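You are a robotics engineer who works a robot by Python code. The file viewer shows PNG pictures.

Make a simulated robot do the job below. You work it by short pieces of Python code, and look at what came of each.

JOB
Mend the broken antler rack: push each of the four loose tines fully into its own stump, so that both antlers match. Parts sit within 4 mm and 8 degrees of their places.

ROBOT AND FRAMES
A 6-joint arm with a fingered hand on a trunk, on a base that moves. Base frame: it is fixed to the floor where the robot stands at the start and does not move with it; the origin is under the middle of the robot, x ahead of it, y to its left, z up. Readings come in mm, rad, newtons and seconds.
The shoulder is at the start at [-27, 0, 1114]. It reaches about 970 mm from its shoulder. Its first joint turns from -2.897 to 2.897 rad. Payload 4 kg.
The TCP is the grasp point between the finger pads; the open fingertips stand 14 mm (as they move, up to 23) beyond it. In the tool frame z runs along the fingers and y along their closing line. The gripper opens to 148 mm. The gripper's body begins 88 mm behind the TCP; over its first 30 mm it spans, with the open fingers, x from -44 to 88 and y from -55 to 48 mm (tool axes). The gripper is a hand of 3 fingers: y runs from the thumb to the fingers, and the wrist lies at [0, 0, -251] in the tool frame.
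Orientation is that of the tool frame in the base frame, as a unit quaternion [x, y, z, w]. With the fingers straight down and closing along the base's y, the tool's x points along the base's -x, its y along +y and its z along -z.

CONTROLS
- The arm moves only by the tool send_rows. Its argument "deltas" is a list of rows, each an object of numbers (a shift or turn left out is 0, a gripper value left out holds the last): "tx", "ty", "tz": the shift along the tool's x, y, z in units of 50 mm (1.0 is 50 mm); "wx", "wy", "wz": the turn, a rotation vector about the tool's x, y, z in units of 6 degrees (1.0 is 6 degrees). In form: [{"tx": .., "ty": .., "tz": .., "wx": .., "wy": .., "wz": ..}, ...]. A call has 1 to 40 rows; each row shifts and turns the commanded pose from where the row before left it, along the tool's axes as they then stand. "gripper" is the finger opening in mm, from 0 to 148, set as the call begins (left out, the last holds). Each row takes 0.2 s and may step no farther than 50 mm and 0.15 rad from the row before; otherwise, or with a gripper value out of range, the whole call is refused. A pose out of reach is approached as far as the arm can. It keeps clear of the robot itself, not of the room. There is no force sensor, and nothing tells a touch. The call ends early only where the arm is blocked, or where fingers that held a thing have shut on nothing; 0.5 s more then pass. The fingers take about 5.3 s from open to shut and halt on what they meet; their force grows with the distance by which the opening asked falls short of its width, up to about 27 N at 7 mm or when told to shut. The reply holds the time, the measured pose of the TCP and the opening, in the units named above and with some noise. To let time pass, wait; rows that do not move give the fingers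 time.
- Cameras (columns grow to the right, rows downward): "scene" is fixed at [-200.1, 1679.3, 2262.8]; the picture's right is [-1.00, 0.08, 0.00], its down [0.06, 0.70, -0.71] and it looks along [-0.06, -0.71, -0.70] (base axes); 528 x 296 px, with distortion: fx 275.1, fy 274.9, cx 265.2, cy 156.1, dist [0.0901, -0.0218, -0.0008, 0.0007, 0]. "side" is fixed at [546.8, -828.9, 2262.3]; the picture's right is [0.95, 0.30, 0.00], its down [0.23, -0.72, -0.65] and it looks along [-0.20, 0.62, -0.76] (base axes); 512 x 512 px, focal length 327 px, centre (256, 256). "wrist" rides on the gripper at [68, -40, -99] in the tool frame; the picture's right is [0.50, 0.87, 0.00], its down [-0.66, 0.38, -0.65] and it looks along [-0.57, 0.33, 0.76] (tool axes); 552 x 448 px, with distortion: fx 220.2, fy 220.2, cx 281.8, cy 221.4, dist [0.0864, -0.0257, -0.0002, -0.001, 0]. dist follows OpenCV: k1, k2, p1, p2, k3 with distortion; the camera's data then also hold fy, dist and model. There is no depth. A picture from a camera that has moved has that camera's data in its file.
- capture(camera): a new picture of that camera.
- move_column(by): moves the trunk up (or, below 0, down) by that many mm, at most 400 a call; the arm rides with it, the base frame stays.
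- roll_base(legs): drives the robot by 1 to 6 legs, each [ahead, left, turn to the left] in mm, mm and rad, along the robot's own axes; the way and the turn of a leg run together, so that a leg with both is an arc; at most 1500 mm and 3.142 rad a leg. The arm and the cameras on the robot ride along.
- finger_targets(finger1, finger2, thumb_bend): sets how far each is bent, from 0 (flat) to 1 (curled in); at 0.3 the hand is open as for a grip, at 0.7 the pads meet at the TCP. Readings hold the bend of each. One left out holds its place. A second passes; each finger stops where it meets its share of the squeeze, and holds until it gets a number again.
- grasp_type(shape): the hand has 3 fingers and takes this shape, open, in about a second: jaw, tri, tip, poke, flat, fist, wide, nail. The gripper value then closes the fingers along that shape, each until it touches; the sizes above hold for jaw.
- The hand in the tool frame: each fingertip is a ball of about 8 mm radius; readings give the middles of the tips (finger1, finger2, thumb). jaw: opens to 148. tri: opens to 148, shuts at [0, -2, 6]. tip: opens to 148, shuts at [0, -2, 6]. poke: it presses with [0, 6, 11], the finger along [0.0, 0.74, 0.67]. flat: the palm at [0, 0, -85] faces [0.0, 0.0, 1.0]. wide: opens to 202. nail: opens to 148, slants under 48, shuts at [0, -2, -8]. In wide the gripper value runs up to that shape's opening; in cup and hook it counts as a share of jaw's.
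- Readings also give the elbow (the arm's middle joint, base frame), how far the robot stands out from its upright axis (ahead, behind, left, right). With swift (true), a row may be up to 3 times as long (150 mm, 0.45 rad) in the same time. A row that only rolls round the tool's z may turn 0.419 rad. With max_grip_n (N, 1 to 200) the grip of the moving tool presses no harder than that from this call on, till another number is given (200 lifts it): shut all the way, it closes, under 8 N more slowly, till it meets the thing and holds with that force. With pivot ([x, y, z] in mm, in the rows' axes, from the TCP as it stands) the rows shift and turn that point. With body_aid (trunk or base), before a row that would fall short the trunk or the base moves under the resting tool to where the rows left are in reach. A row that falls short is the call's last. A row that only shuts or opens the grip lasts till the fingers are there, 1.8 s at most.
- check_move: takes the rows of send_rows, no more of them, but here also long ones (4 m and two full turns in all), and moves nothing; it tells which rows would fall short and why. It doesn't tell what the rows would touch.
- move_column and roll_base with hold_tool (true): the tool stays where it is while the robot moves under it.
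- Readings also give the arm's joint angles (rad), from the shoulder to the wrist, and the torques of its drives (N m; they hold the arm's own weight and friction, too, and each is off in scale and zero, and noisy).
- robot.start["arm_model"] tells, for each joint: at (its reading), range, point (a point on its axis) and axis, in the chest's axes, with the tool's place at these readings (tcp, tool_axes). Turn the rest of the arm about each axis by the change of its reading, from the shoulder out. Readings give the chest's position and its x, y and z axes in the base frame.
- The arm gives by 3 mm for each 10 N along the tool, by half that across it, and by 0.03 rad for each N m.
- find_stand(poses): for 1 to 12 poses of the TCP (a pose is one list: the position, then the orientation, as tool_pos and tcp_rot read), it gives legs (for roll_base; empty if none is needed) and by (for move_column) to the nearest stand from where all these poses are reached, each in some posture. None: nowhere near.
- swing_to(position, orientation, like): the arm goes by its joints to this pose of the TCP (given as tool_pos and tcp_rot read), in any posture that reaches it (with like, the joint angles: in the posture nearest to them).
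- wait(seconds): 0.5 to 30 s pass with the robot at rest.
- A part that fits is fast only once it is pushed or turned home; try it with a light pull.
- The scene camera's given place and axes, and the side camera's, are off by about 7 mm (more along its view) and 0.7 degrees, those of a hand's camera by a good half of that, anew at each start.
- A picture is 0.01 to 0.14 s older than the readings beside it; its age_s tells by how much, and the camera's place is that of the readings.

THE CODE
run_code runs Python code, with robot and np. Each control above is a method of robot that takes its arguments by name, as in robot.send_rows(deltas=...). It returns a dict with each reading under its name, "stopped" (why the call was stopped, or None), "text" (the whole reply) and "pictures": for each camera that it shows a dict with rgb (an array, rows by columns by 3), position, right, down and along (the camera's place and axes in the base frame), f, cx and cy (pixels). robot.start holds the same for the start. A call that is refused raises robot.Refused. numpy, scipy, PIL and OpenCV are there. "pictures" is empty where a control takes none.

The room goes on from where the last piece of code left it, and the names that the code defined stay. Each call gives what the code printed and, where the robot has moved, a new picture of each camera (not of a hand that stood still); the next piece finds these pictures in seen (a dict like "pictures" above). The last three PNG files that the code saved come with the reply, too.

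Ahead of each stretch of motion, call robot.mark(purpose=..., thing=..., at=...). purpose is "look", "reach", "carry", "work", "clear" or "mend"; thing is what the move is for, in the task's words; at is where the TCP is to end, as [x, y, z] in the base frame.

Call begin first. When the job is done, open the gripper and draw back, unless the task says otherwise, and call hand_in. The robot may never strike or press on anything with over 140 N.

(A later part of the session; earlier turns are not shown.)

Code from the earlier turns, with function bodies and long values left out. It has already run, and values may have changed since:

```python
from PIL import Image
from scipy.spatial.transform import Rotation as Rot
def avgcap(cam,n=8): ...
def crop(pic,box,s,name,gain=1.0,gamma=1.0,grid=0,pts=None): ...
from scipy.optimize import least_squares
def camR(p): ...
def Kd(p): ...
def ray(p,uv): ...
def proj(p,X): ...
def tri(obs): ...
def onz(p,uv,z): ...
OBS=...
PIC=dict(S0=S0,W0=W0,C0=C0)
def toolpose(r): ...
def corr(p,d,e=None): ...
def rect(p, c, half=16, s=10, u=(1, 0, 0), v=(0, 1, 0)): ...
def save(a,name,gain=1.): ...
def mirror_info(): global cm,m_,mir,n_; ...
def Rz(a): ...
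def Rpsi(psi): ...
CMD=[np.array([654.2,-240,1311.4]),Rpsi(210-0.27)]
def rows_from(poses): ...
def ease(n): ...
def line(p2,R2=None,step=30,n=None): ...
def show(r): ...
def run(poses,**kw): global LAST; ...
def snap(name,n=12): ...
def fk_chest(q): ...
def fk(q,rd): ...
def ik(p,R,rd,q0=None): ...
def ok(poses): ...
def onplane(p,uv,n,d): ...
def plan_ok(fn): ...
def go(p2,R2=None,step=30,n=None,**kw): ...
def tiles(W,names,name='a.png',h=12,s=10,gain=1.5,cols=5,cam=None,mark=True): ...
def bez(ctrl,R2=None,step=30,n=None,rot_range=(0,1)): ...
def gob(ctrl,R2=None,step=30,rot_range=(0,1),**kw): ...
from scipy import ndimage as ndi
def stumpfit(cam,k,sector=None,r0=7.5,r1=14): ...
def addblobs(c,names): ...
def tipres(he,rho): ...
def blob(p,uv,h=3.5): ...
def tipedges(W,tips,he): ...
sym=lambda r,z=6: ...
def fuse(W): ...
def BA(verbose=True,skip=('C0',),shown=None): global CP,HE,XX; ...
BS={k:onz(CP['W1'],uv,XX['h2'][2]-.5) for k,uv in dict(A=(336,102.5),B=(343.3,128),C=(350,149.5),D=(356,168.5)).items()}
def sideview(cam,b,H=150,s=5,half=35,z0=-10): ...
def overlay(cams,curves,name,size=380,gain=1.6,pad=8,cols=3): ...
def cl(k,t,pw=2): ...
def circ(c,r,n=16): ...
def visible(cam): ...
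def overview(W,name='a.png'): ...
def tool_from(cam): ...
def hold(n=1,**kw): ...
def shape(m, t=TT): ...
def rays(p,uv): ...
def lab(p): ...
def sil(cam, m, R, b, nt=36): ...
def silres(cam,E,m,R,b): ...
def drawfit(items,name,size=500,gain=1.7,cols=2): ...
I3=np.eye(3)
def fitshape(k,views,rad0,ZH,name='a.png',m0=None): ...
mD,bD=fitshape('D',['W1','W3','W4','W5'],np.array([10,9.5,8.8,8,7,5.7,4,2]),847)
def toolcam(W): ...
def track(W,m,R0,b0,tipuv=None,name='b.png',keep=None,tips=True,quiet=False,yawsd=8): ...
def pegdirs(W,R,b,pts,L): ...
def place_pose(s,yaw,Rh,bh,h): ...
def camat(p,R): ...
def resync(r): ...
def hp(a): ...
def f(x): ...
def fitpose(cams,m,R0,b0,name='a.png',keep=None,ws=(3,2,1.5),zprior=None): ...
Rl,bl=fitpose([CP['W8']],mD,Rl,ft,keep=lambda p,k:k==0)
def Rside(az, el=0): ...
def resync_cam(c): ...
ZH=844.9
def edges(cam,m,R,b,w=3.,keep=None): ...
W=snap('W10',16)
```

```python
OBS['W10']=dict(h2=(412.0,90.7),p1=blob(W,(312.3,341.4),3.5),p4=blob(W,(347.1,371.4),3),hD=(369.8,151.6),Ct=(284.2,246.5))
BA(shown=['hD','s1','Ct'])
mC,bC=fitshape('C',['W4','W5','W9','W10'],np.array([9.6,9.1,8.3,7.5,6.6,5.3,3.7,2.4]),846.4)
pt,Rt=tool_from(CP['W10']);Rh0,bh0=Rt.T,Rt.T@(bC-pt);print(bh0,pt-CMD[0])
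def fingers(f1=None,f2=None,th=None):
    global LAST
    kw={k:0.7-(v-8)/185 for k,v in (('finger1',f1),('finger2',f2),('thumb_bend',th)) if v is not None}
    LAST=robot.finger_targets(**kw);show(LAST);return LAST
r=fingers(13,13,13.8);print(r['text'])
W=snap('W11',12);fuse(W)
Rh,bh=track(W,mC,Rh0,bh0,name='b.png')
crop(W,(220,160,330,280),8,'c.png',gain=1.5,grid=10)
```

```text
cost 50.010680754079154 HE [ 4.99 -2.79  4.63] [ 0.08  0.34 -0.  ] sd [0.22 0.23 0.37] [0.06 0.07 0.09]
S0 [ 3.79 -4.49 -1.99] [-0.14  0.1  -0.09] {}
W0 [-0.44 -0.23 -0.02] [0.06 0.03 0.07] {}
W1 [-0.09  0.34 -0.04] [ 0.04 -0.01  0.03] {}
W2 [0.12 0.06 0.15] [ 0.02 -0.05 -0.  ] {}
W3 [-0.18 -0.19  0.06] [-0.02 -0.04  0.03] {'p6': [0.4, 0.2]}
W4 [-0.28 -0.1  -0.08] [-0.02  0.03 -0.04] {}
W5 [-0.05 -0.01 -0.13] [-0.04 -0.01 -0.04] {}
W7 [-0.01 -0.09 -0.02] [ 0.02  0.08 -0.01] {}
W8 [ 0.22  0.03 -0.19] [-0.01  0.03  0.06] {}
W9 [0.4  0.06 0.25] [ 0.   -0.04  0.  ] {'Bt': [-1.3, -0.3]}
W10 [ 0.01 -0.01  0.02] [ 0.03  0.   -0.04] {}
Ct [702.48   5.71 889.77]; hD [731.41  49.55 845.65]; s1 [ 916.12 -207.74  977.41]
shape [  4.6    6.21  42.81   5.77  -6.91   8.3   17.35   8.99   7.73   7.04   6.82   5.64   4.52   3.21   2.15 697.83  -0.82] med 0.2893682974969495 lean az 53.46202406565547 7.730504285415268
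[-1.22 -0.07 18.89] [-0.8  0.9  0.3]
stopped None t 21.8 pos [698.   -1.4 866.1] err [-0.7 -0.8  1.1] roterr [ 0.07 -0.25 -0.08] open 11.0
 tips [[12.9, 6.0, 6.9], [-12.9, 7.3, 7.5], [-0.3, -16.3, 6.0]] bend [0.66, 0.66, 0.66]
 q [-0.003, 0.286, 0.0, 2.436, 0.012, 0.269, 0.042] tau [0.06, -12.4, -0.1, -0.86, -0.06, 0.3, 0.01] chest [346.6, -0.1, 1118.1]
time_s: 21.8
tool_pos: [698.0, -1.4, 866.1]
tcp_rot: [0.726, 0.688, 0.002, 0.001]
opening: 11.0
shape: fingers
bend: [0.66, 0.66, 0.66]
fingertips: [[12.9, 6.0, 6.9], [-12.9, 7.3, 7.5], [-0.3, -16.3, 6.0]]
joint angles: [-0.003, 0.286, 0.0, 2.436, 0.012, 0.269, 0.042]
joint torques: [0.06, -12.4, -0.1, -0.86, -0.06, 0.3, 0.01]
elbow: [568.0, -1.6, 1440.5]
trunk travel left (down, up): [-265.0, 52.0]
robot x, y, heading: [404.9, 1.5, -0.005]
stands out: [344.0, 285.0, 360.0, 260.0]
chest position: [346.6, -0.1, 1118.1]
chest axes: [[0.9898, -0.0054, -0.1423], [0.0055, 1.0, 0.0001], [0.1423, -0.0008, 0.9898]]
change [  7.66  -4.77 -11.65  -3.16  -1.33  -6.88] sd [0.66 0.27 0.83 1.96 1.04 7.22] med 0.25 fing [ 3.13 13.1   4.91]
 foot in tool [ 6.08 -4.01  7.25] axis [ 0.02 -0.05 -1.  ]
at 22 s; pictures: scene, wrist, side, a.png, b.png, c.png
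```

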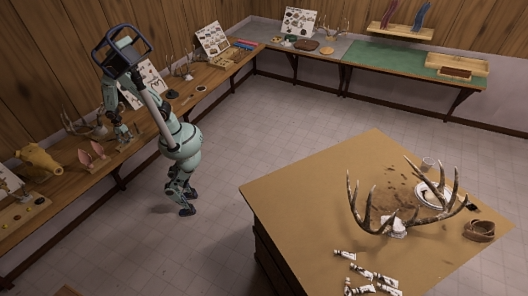

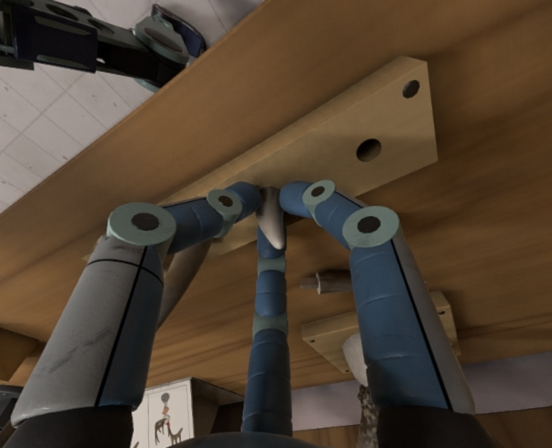

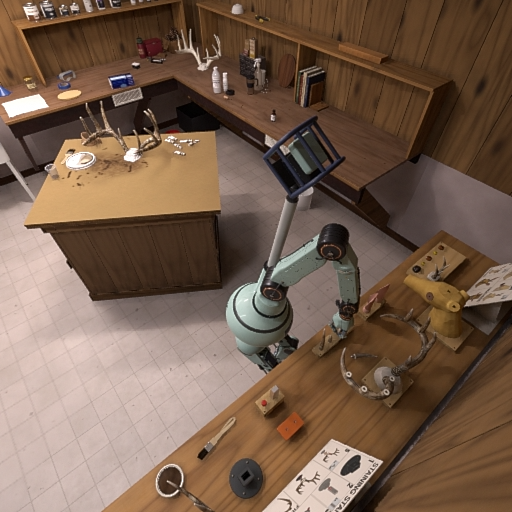

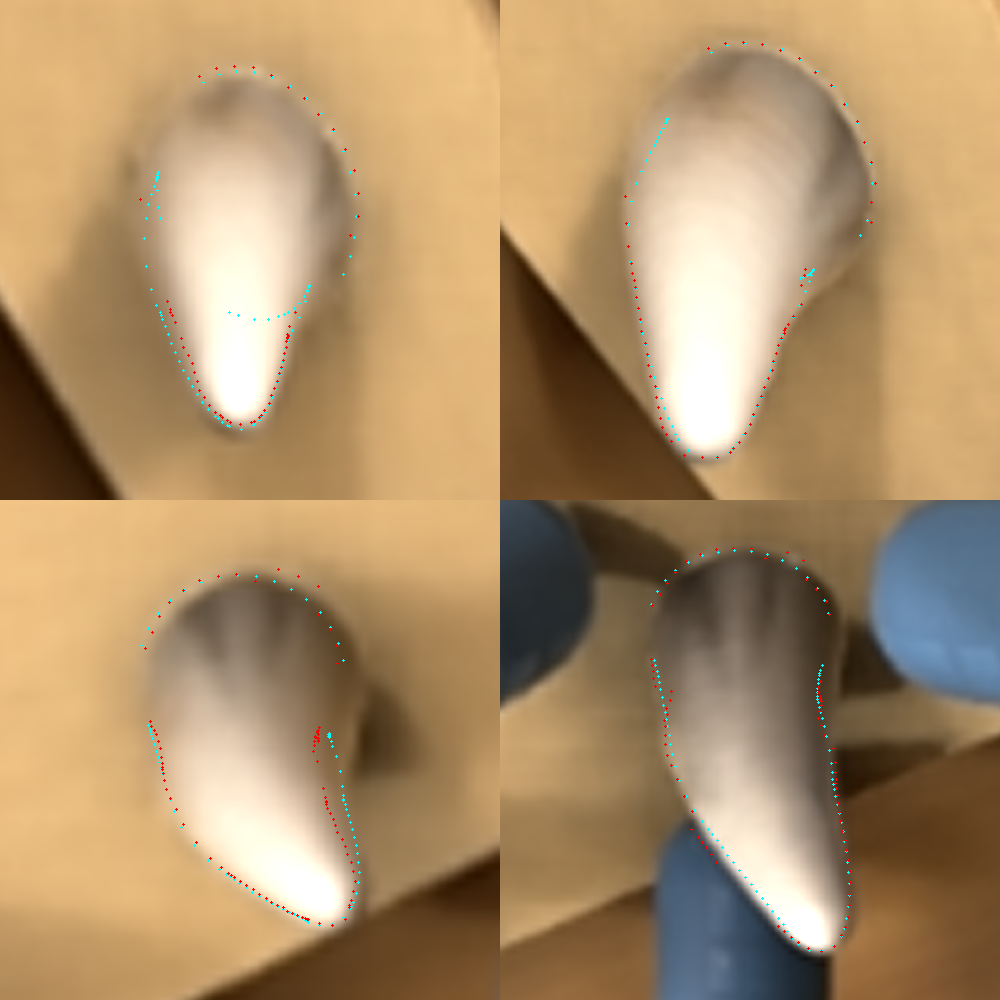

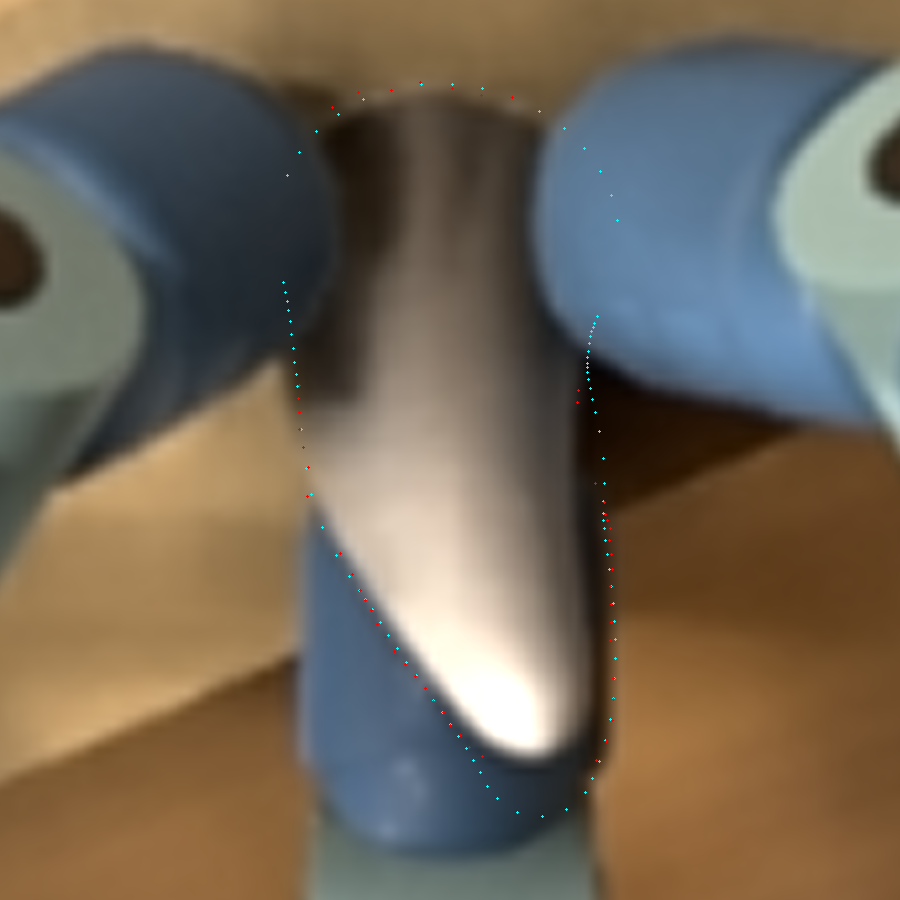

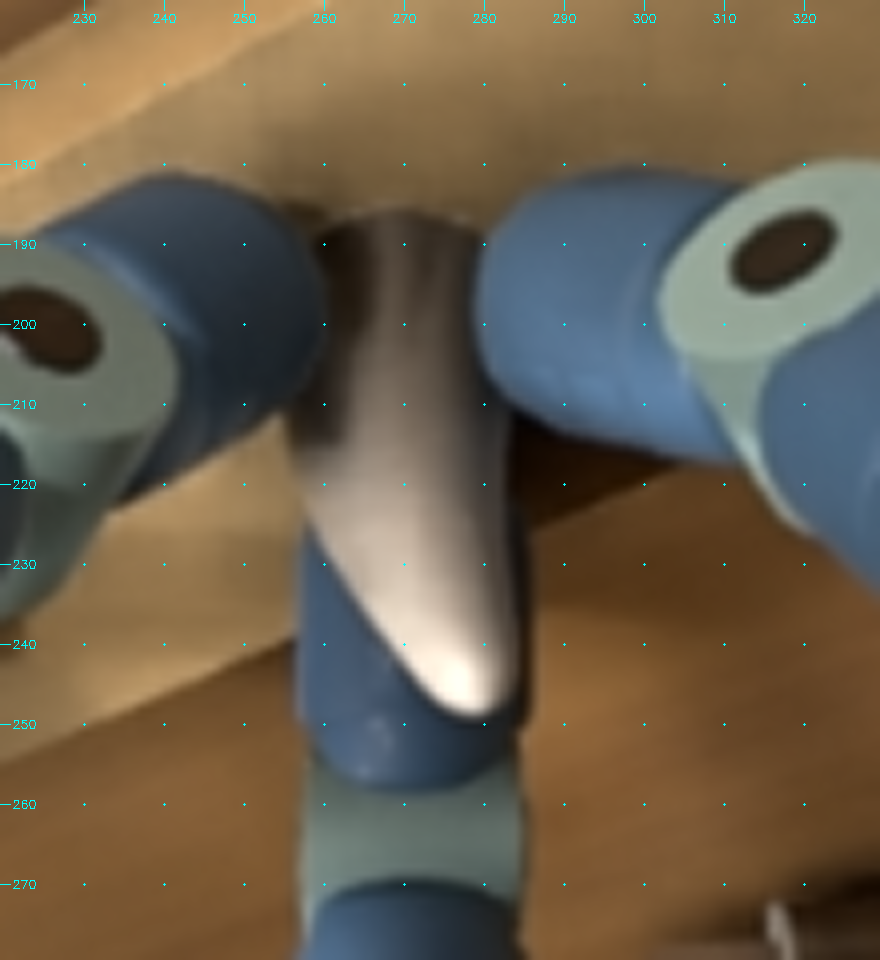

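```python
robot.mark(purpose="carry",thing="loose tine (shortest)",at=[916,-208,1045])
p0=CMD[0].copy()
r=run(plan_ok(lambda i:[(p0+[0,0,z],CMD[1]) for z in (4,10,18,26,36,48)]))
W=snap('W12',16);fuse(W)
crop(W,(240,160,305,260),10,'c.png',gain=1.5,grid=10)
tiles(W,list(XX),'b.png')
crop(PIC['W10'],(240,160,305,260),10,'a.png',gain=1.5,grid=10)
```

```text
stopped None t 23.5 pos [699.3  -1.6 914. ] err [ 0.6 -1.   1. ] roterr [ 0.24 -0.25 -0.08] open 11.1
 tips [[12.4, 9.3, 4.6], [-13.0, 7.6, 5.2], [0.0, -14.0, 5.7]] bend [0.66, 0.66, 0.66]
 q [-0.002, 0.143, 0.0, 2.426, 0.009, 0.424, 0.044] tau [0.35, -11.81, 0.07, -4.01, -0.04, -0.13, -0.05] chest [346.3, 0.0, 1118.1]
at 23 s; pictures: scene, wrist, side, c.png, b.png, a.png
```

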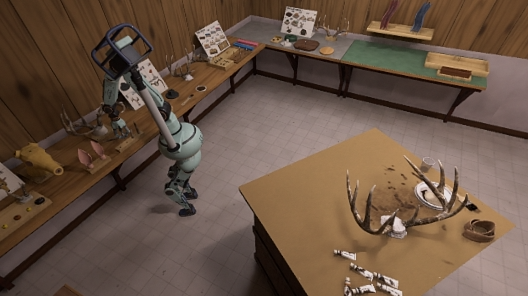

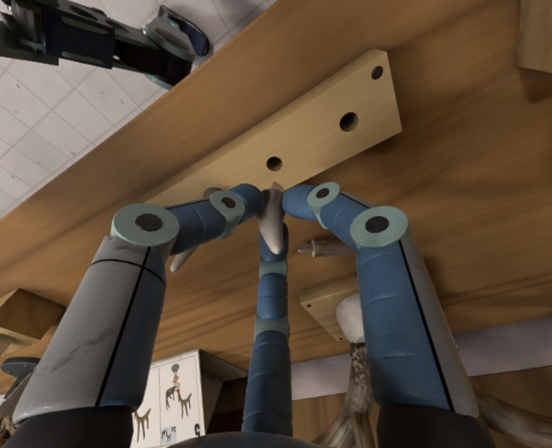

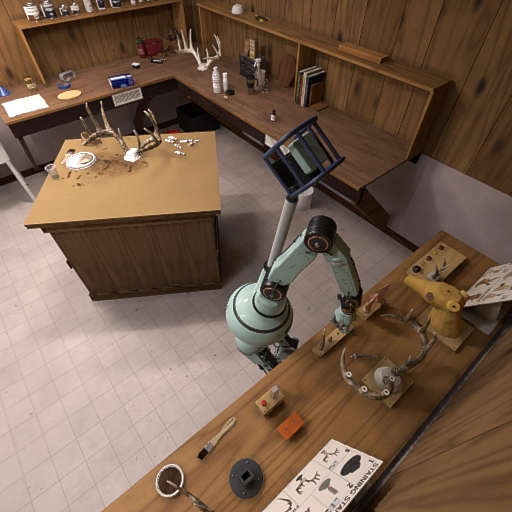

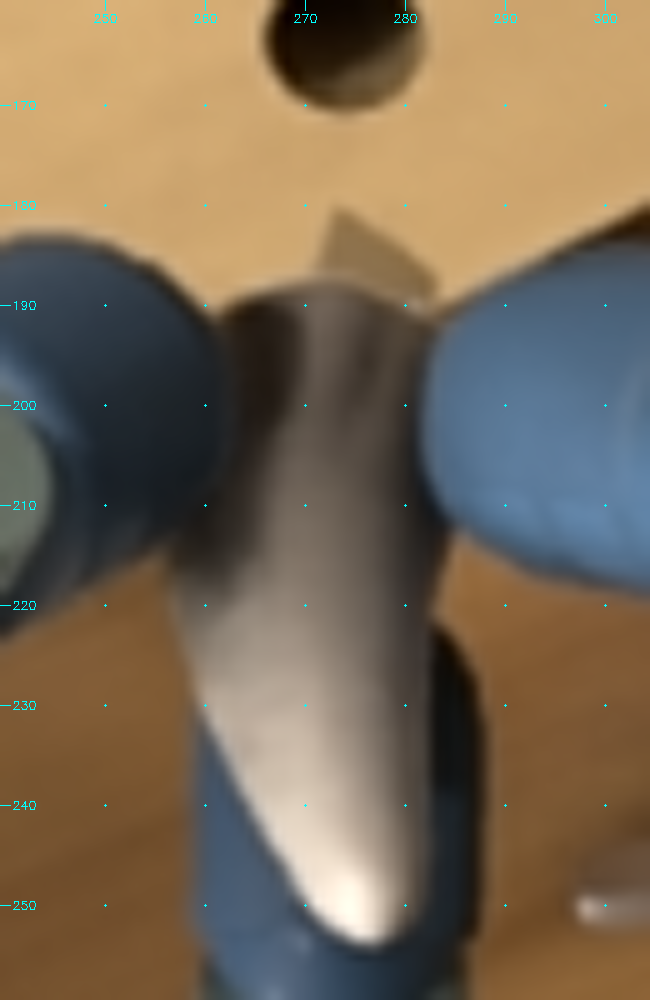

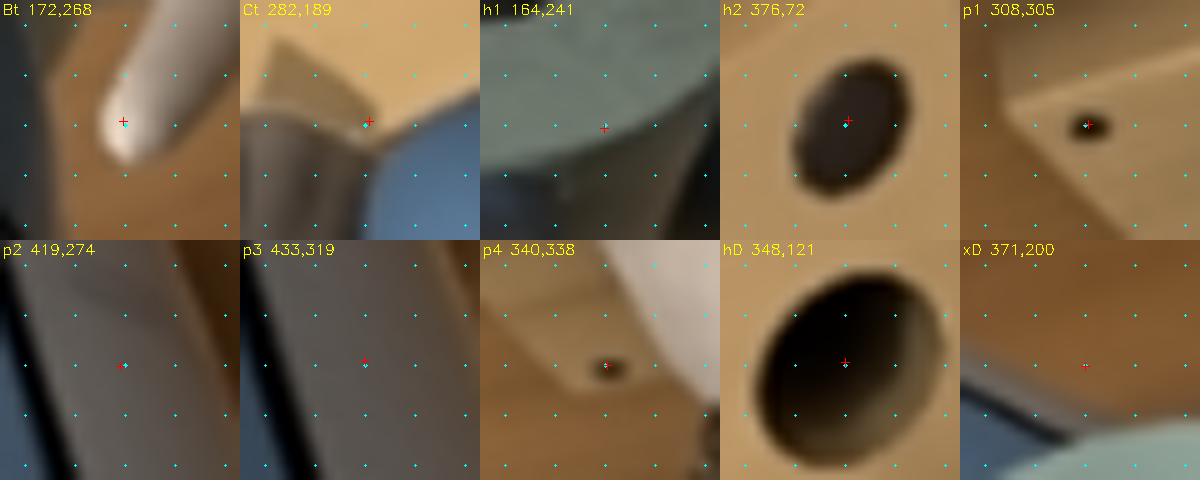

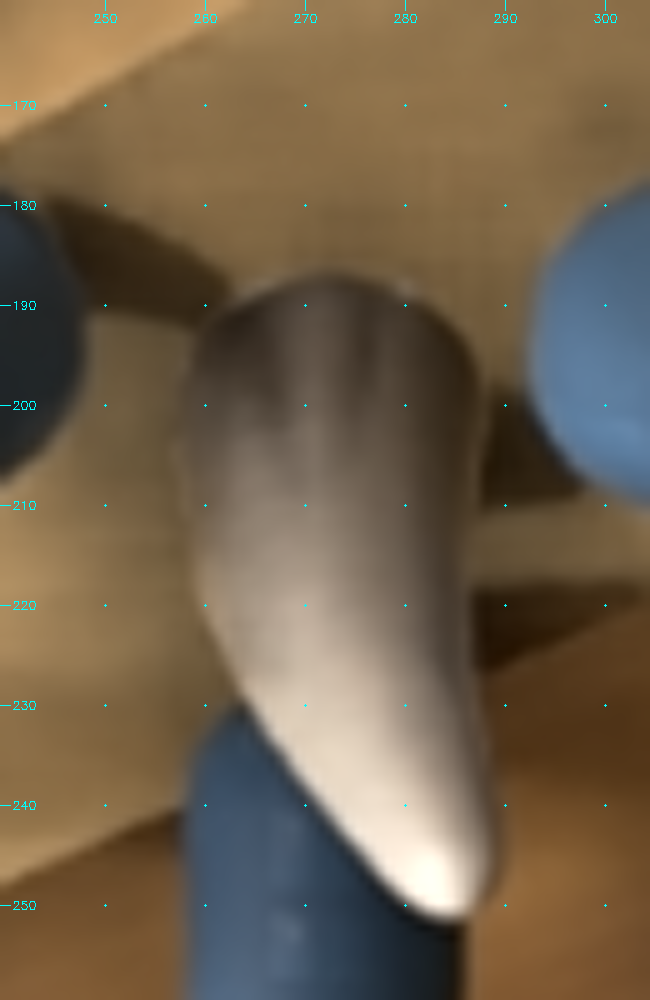

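```python
OBS['W12']=dict(h2=(376.6,72.3),p1=blob(W,(308.4,305.2),3.5),p4=blob(W,(340.2,338.3),3),hD=(348.5,121.5),Bt=(172.7,268.3))
W12=snap('W12',40);fuse(W12)
crop(W12,(258,172,292,200),30,'a.png',gain=1.5,grid=5)
crop(PIC['W10'],(295,268,335,302),25,'b.png',gain=2.2,grid=5)
crop(PIC['W7'],(256,162,292,190),28,'c.png',gain=1.5,grid=5)
```

```text
at 23 s; pictures: a.png, b.png, c.png
```

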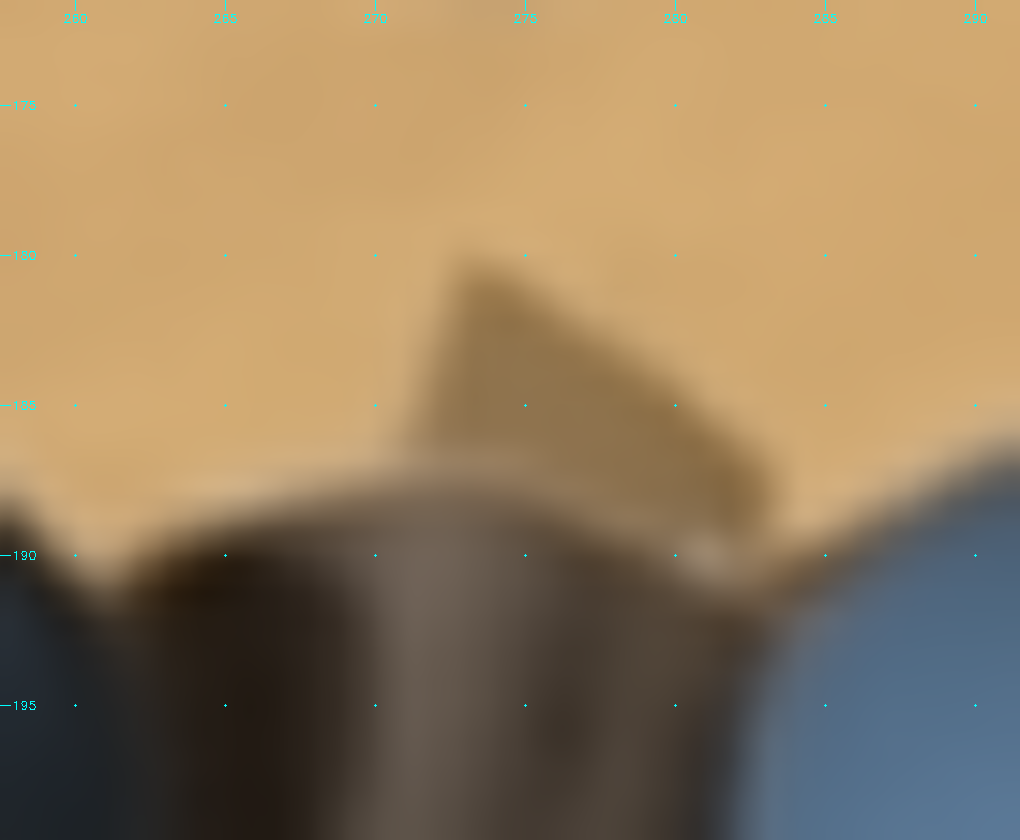

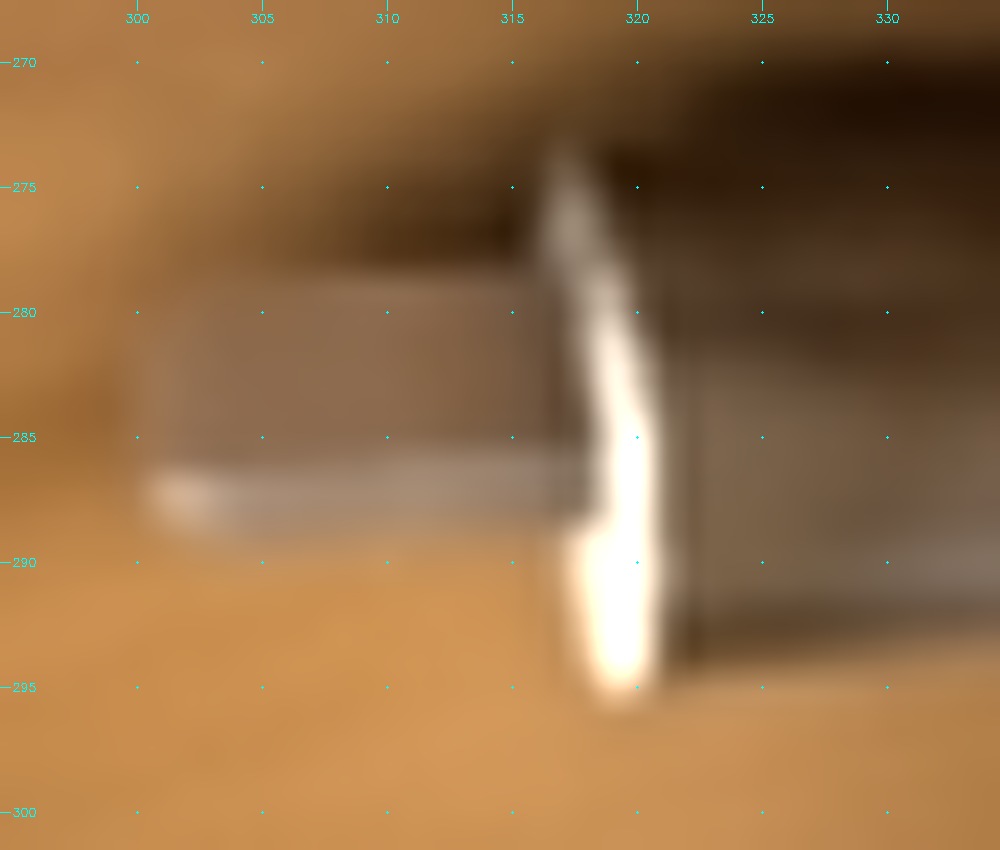

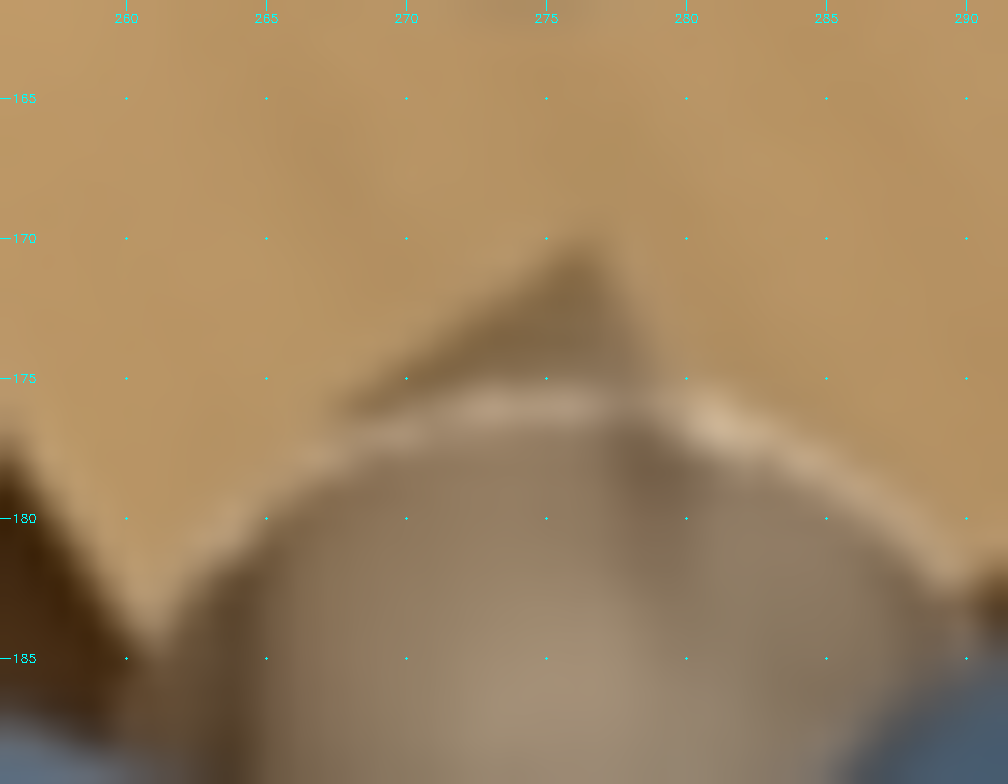

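```python
BA(False)
print('holeC',onz(CP['W12'],(274,163.5),845.3))
def mk(cam,body,rim):
    uv=np.array(body+rim,float);return uv,rays(cam,uv),np.array([0]*len(body)+[1]*len(rim))
E10=mk(CP['W10'],[(258.2,209.5),(259.5,219.5),(264,229.5),(271,240.5),(278.5,249.3),(284,251.7),(288.2,249.8),(289.7,245.5),(289.2,239.5),(287.8,229.5),(286.8,219.5),(287.3,209.5)],[(258,199.5),(287.9,200.5),(272.5,186.7),(264.5,188.8),(260,192.5),(280.5,189),(285.5,193)])
E5=mk(CP['W5'],[(187.5,99.5),(189.5,119.5),(192.8,137),(197,145),(202.5,147.8),(208.7,145),(212,137.8),(216.2,126.2),(222,117)],[(234,95.3),(230.3,83.7),(221.2,73.7),(209.5,69.5),(197.8,73.7),(190.3,85.3)])
rad0=np.array([9.6,9.1,8.3,7.5,6.6,5.3,3.7,2.4])
def f(x):
    b=np.r_[x[15:17],846.4]
    return np.r_[silres(CP['W10'],E10,x[:15],I3,b)/.3,silres(CP['W5'],E5,x[:15],I3,b)/.3,x[3:7]/10,(x[7:15]-rad0)/1,(proj(CP['W9'],b+x[:3])[0]-(283.9,177.3))/.7]
s=least_squares(f,np.r_[3.3,6.6,42.5,0,0,0,0,rad0,699,-1]);mC,bC=s.x[:15],np.r_[s.x[15:],846.4];print(mC,bC,'az',np.degrees(np.arctan2(mC[1],mC[0])),np.abs(s.fun).max())
pt,Rt=tool_from(CP['W10']);Rh0,bh0=Rt.T,Rt.T@(bC-pt);print(bh0)
def pegc(az,u=4.1,v=4.3,z=-14.5): return np.array([[u,v,z],[u,-v,z],[-u,-v*.42,z],[-u,v*.42,z]])@Rz(az).T
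def mtrack(W,m,R0,b0,body,rim,corners,az0,azsd=20):
    T=toolcam(W);E=mk(T,body,rim);ft=np.array(W['read']['fingertips']);C,rr=shape(m);g=R0@C[np.argmin(abs((C@R0.T+b0)[:,2]-5))]+b0
    def pose(x):
        Q=Rot.from_rotvec(np.radians(x[3:6])).as_matrix();return Q@R0,g+Q@(b0-g)+x[:3]
    def fing(x):
        R,b=pose(x);return (np.linalg.norm((C@R.T+b)[None]-ft[:,None],axis=2)-rr).min(1)
    def f(x):
        R,b=pose(x);d=fing(x);pc=proj(T,pegc(az0+x[6],v=4.3+x[7],z=-14.5+x[8])@R.T+b)
        return np.r_[silres(T,E,m,R,b)/.35,(d-d.mean())/.5,x/np.array([3,3,2,8,8,4,azsd,.4,.7]),np.concatenate([(pc[i]-uv)/.3 for i,uv in corners.items()])]
    s=least_squares(f,np.zeros(9));x=s.x;R,b=pose(x)
    print('change',x,'\n sd',np.sqrt(np.diag(np.linalg.inv(s.jac.T@s.jac))),'fing',fing(x),'\n res',s.fun)
    print('foot',b,'axis',R[:,2],'peg az',az0+x[6]);return R,b,az0+x[6]
Rh,bh,azC=mtrack(W12,mC,Rh0,bh0,[(256,215.5),(257.5,223.5),(259.8,230.5),(264.7,240.5),(269.8,249.5),(272.5,252.7),(276.5,254.1),(280.3,252.5),(282.3,247.5),(282.7,239.5),(282.7,229.5),(282.9,220.5),(284.5,213.5)],[(262,190.3),(265,188.8),(268,188),(272,187.7),(275,188),(278,189.2),(282,191.3)],{0:(272.9,179.5),1:(283.7,187.2)},93)
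print('yaw',147-azC)
print(Rh@pegc(azC).T[:,:2]+bh[:,None])
```

```text
holeC [698.98  -1.26 845.3 ]
[ 3.53  6.34 41.97 -4.16  3.21  9.08  4.05  9.83  8.87  8.2   7.31  6.07  5.01  3.83  2.83] [699.19  -1.43 846.4 ] az 60.91951936890201 4.497484576201473
[-1.7   1.25 18.94]
change [ -0.03  -1.59  -1.64  -3.79   2.03   0.81 -12.88   0.17  -1.39] 
 sd [0.32 0.17 0.49 0.46 0.4  2.95 4.11 0.14 0.39] fing [8.32 5.7  5.53] 
 res [ 0.23 -0.48  0.09 -0.82 -0.03 -0.25  0.2   0.1  -0.41  0.01  0.71 -2.33 -1.63 -0.48 -0.43 -0.39 -0.18  0.07 -0.9  -0.76  3.61 -1.64 -1.97 -0.01 -0.53 -0.82
 -0.47  0.25  0.2  -0.64  0.42 -1.99 -0.3   0.59 -0.42  0.39]
foot [-1.25  0.57 17.29] axis [-0.03 -0.06 -1.  ] peg az 80.11926995081603
yaw 66.88073004918397
[[ 3.82  2.69]
 [-2.23  6.28]
 [31.84 31.34]]
at 23 s; pictures: none, as the robot has not moved
```

```python
for c in OBS:
    if 'Ct' in OBS[c]: OBS[c]['xC']=OBS[c].pop('Ct')
XX.pop('Ct')
yawC=65
pe,Re=place_pose(XX['s1'],yawC,Rh,bh,45)
robot.mark(purpose="carry",thing="loose tine (shortest)",at=pe.tolist())
r=gob([[712,-12,1010],[820,-115,1065],pe],Re,step=25)
W=snap('W13',24);fuse(W)
tiles(W,list(XX),'b.png',h=20,s=6,gain=1.2)
crop(W,(240,140,305,260),9,'c.png',gain=1.5,grid=10)
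save(np.hstack([rect(corr(W,HE),XX[k],s=9) for k in ('s1','s2','s3','s4')]),'a.png',1.2)
```

```text
stopped None t 27.4 pos [ 913.4 -207.9 1040.4] err [-1.42 -1.4   0.69] roterr [ 0.04 -0.45 -0.18] open 11.0
 tips [[12.4, 9.3, 4.6], [-13.0, 7.6, 5.2], [0.0, -14.0, 5.7]] bend [0.66, 0.66, 0.66]
 q [0.354, 0.457, 0.0, 1.422, -0.014, 1.1, -1.44] tau [1.49, -19.68, 0.24, -6.79, -0.06, -0.26, -0.03] chest [346.3, 0.0, 1118.1]
at 27 s; pictures: scene, wrist, side, b.png, c.png, a.png
```

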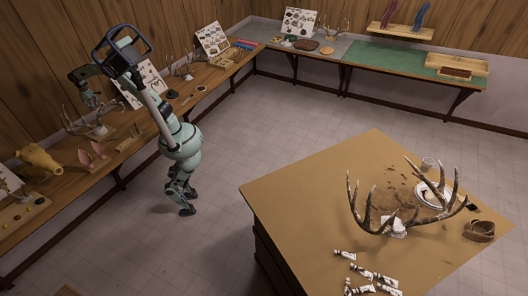

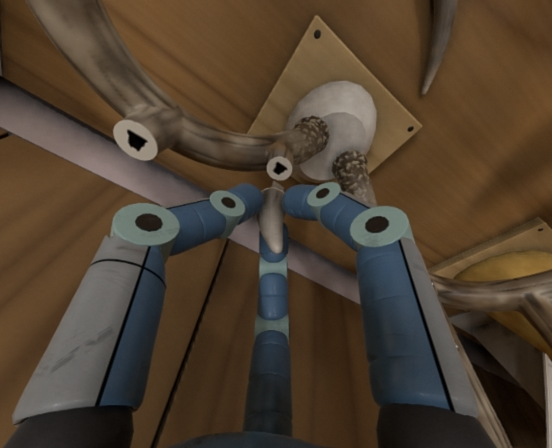

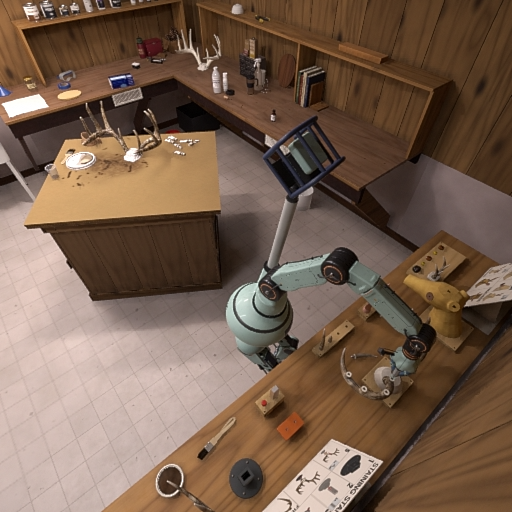

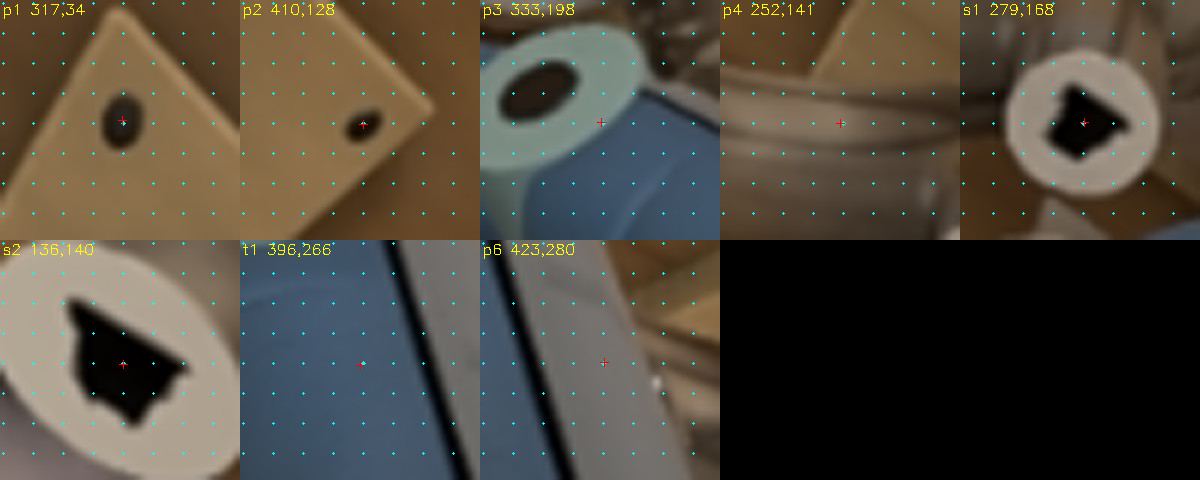

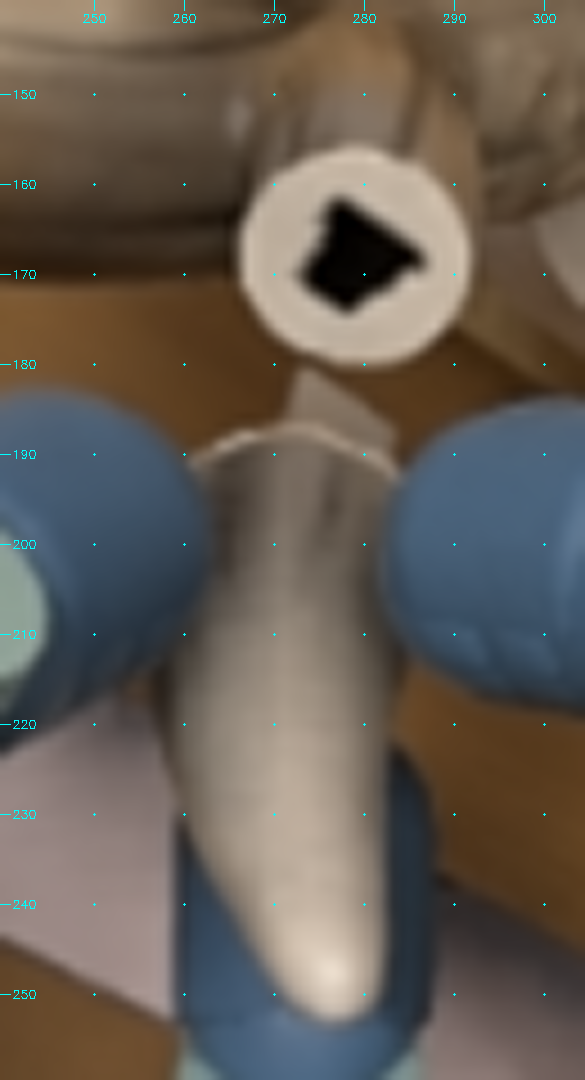

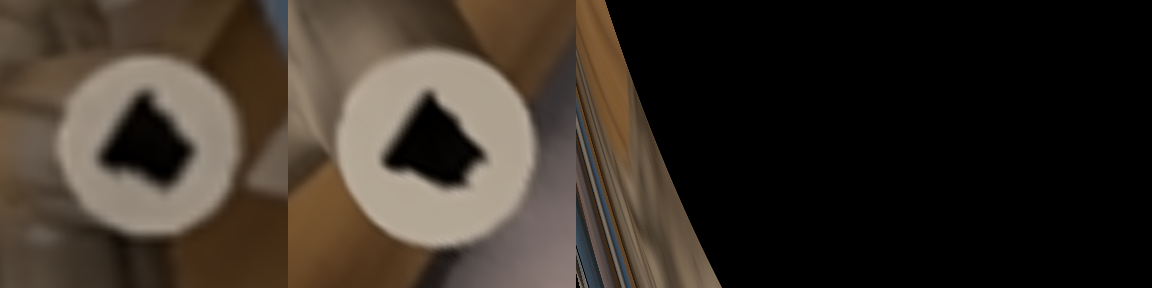

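```python
OBS['W13']=dict(p1=blob(W,(316.9,33.8),6),p2=blob(W,(410,128.3),4.5))
addblobs('W13',['s1','s2'])
BA(shown=['s1','s2','s3','s4'])
def status(c,k,Rh,bh):
    p,R=tool_from(CP[c]) if isinstance(c,str) else c
    Rt=R@Rh;f=p+R@bh-XX[k];print('foot rel',f,'peg end rel',f-17.5*Rt[:,2],'axis',Rt[:,2],'yaw',np.degrees(np.arctan2(Rt[1,0],Rt[0,0])))
status('W13','s1',Rh,bh)
resync_cam('W13')
pe,Re=place_pose(XX['s1'],yawC,Rh,bh,20)
r=go(pe,Re,n=3)
W=snap('W14',16);fuse(W)
tiles(W,list(XX),'b.png',h=20,s=6,gain=1.2)
crop(W,(250,165,302,215),18,'c.png',gain=1.5,grid=10,pts=proj(corr(W,HE),XX['s1']+pegc(147,4.6,5,0)))
```

```text
W13 s1 rad 10.01 e 0.09 [-0.25  0.68]
W13 s2 rad 10.97 e 0.09 [-0.5  0.7]
cost 51.84296886533629 HE [ 5.03 -2.84  4.59] [ 0.06  0.32 -0.03] sd [0.2  0.22 0.35] [0.05 0.06 0.07]
S0 [ 3.61 -4.81 -2.27] [-0.16  0.1  -0.11] {}
W0 [-0.5  -0.26 -0.03] [0.06 0.03 0.07] {}
W1 [-0.1   0.32  0.01] [ 0.05 -0.01  0.04] {}
W2 [0.11 0.05 0.2 ] [ 0.03 -0.06  0.  ] {}
W3 [-0.17 -0.19  0.09] [-0.03 -0.04  0.03] {'p6': [0.4, 0.2]}
W4 [-0.25 -0.11 -0.08] [-0.02  0.02 -0.04] {}
W5 [ 0.02 -0.06 -0.14] [-0.05 -0.01 -0.04] {}
W7 [ 0.04 -0.12 -0.02] [ 0.01  0.07 -0.01] {}
W8 [ 0.26  0.04 -0.1 ] [-0.    0.01  0.07] {}
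W9 [0.48 0.02 0.31] [-0.01 -0.06  0.  ] {'Bt': [-1.1, -0.3]}
W10 [ 0.07 -0.07  0.07] [ 0.01 -0.01 -0.04] {}
W12 [-0.18  0.1  -0.05] [ 0.02  0.03 -0.01] {}
W13 [-0.09  0.1  -0.28] [-0.01  0.02 -0.  ] {}
s1 [ 916.35 -207.82  977.61]; s2 [ 887.39 -284.42 1015.59]; s3 [ 804.79 -303.23 1028.63]; s4 [ 743.75 -265.31 1027.92]
foot rel [-1.39 -0.85 45.41] peg end rel [-1.26 -0.83 27.91] axis [-0.01 -0.    1.  ] yaw 64.82721753472853
cmd err [-1.32 -0.91  0.54] [ 0.08 -0.43 -0.17]
stopped None t 28.4 pos [ 915.5 -207.6 1015.2] err [ 0.49 -1.06  0.35] roterr [ 0.07  0.13 -0.2 ] open 11.0
 tips [[12.4, 9.3, 4.6], [-13.0, 7.6, 5.2], [0.0, -14.0, 5.7]] bend [0.66, 0.66, 0.66]
 q [0.347, 0.49, 0.0, 1.438, -0.017, 1.058, -1.431] tau [2.03, -20.72, 0.03, -6.66, -0.1, -0.32, -0.04] chest [346.4, 0.0, 1118.1]
at 28 s; pictures: scene, wrist, side, b.png, c.png
```

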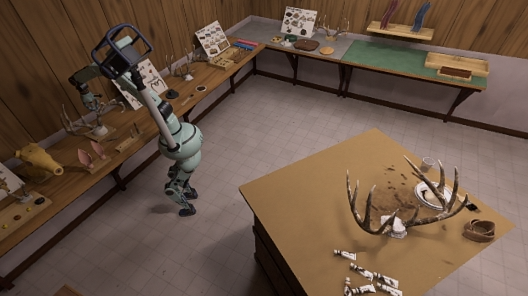

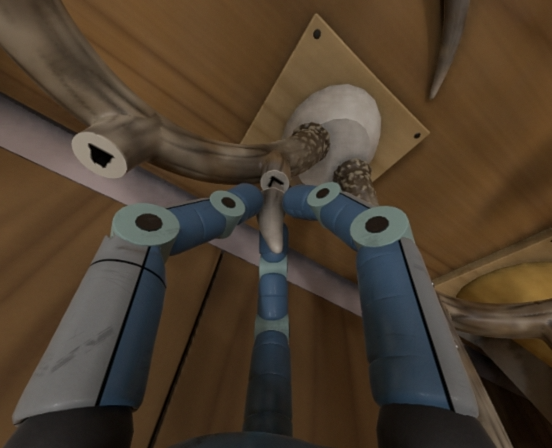

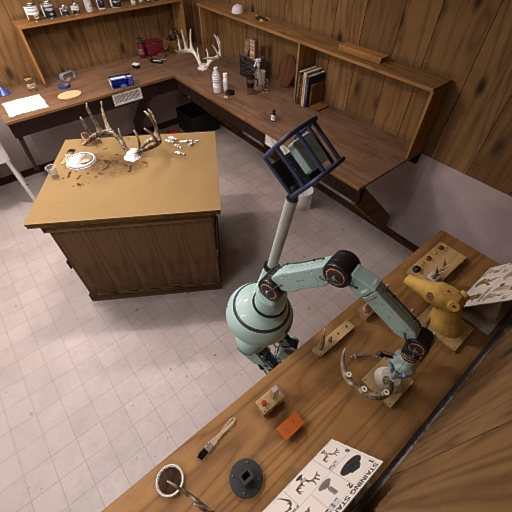

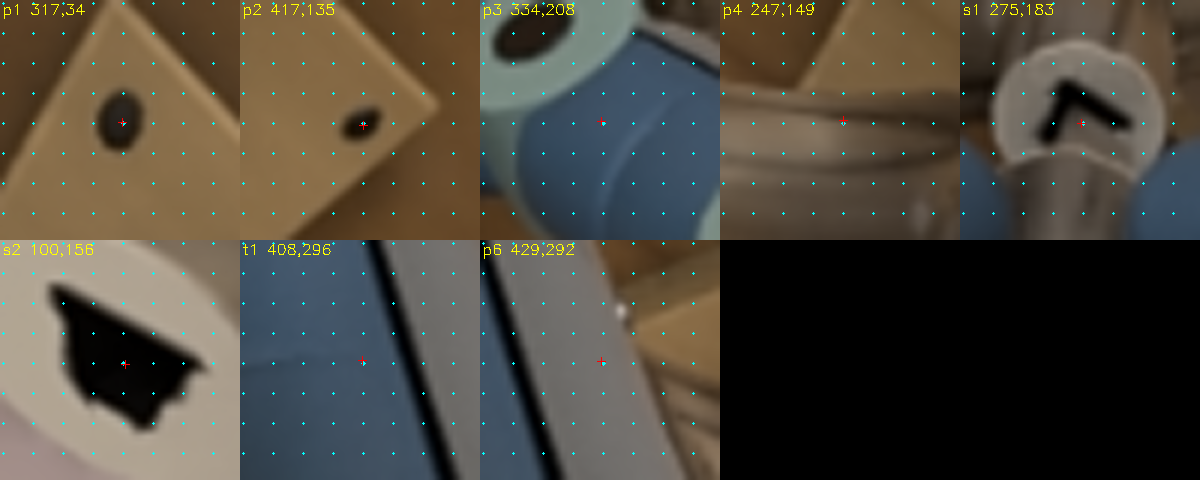

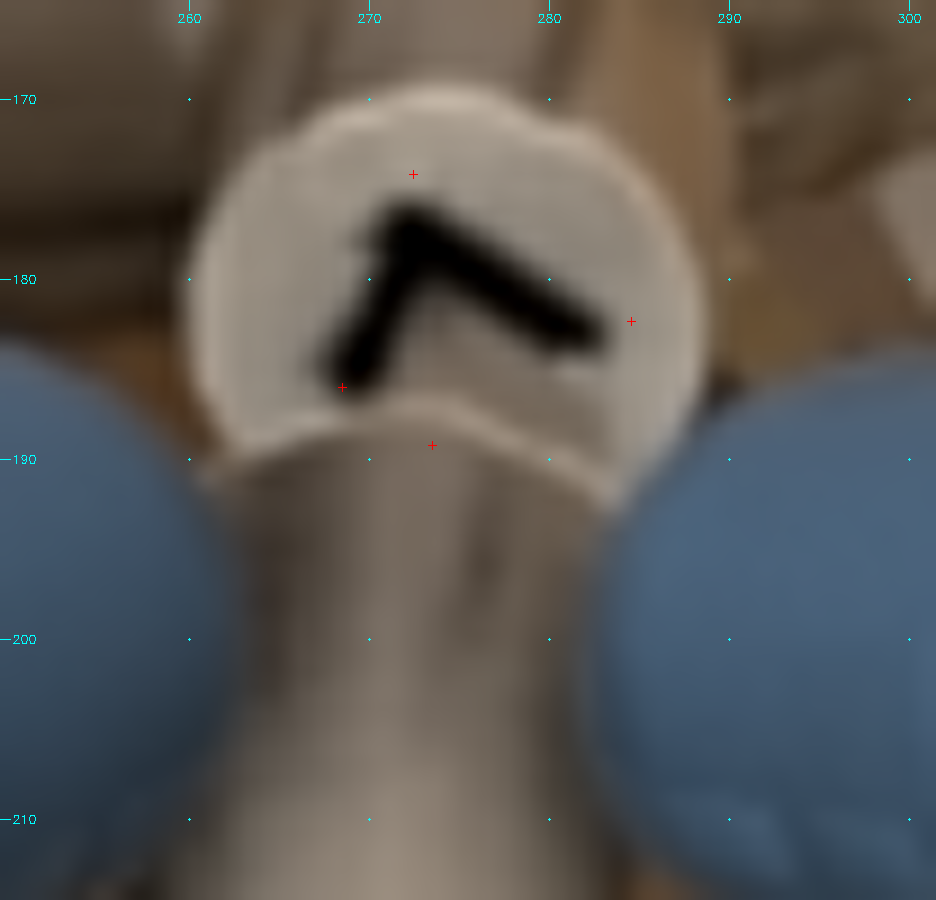

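```python
p0=CMD[0].copy()+[0,-1.0,0]
robot.mark(purpose="work",thing="loose tine (shortest)",at=(p0-[0,0,19]).tolist())
r=run([(p0-[0,0,z],CMD[1]) for z in (1,3,5,8,11,14)])
W=snap('W15',12);fuse(W)
def strip(names,box,s,name,gain=1.5):
    ims=[]
    for n in names:
        crop(PIC[n],box,s,'/tmp/t.bmp',gain=gain,grid=10);ims.append(np.array(Image.open('/tmp/t.bmp')))
    Image.fromarray(np.hstack(ims)).save(name)
strip(['W14','W15'],(245,165,300,260),10,'a.png')
status(tool_from(corr(W,HE)),'s1',Rh,bh)
```

```text
stopped None t 29.9 pos [ 915.7 -207.4 1000.1] err [ 0.69  0.14 -0.75] roterr [ 0.07  0.13 -0.2 ] open 11.0
 tips [[12.4, 9.3, 4.6], [-13.0, 7.6, 5.2], [0.0, -14.0, 5.7]] bend [0.66, 0.66, 0.66]
 q [0.347, 0.508, 0.0, 1.456, -0.017, 1.025, -1.429] tau [1.38, -20.4, 0.02, -6.44, -0.09, -0.37, -0.07] chest [346.4, 0.0, 1118.1]
foot rel [ 0.42 -0.28  5.17] peg end rel [  0.39  -0.22 -12.33] axis [ 0. -0.  1.] yaw 64.77461734248192
at 30 s; pictures: scene, wrist, side, a.png
```

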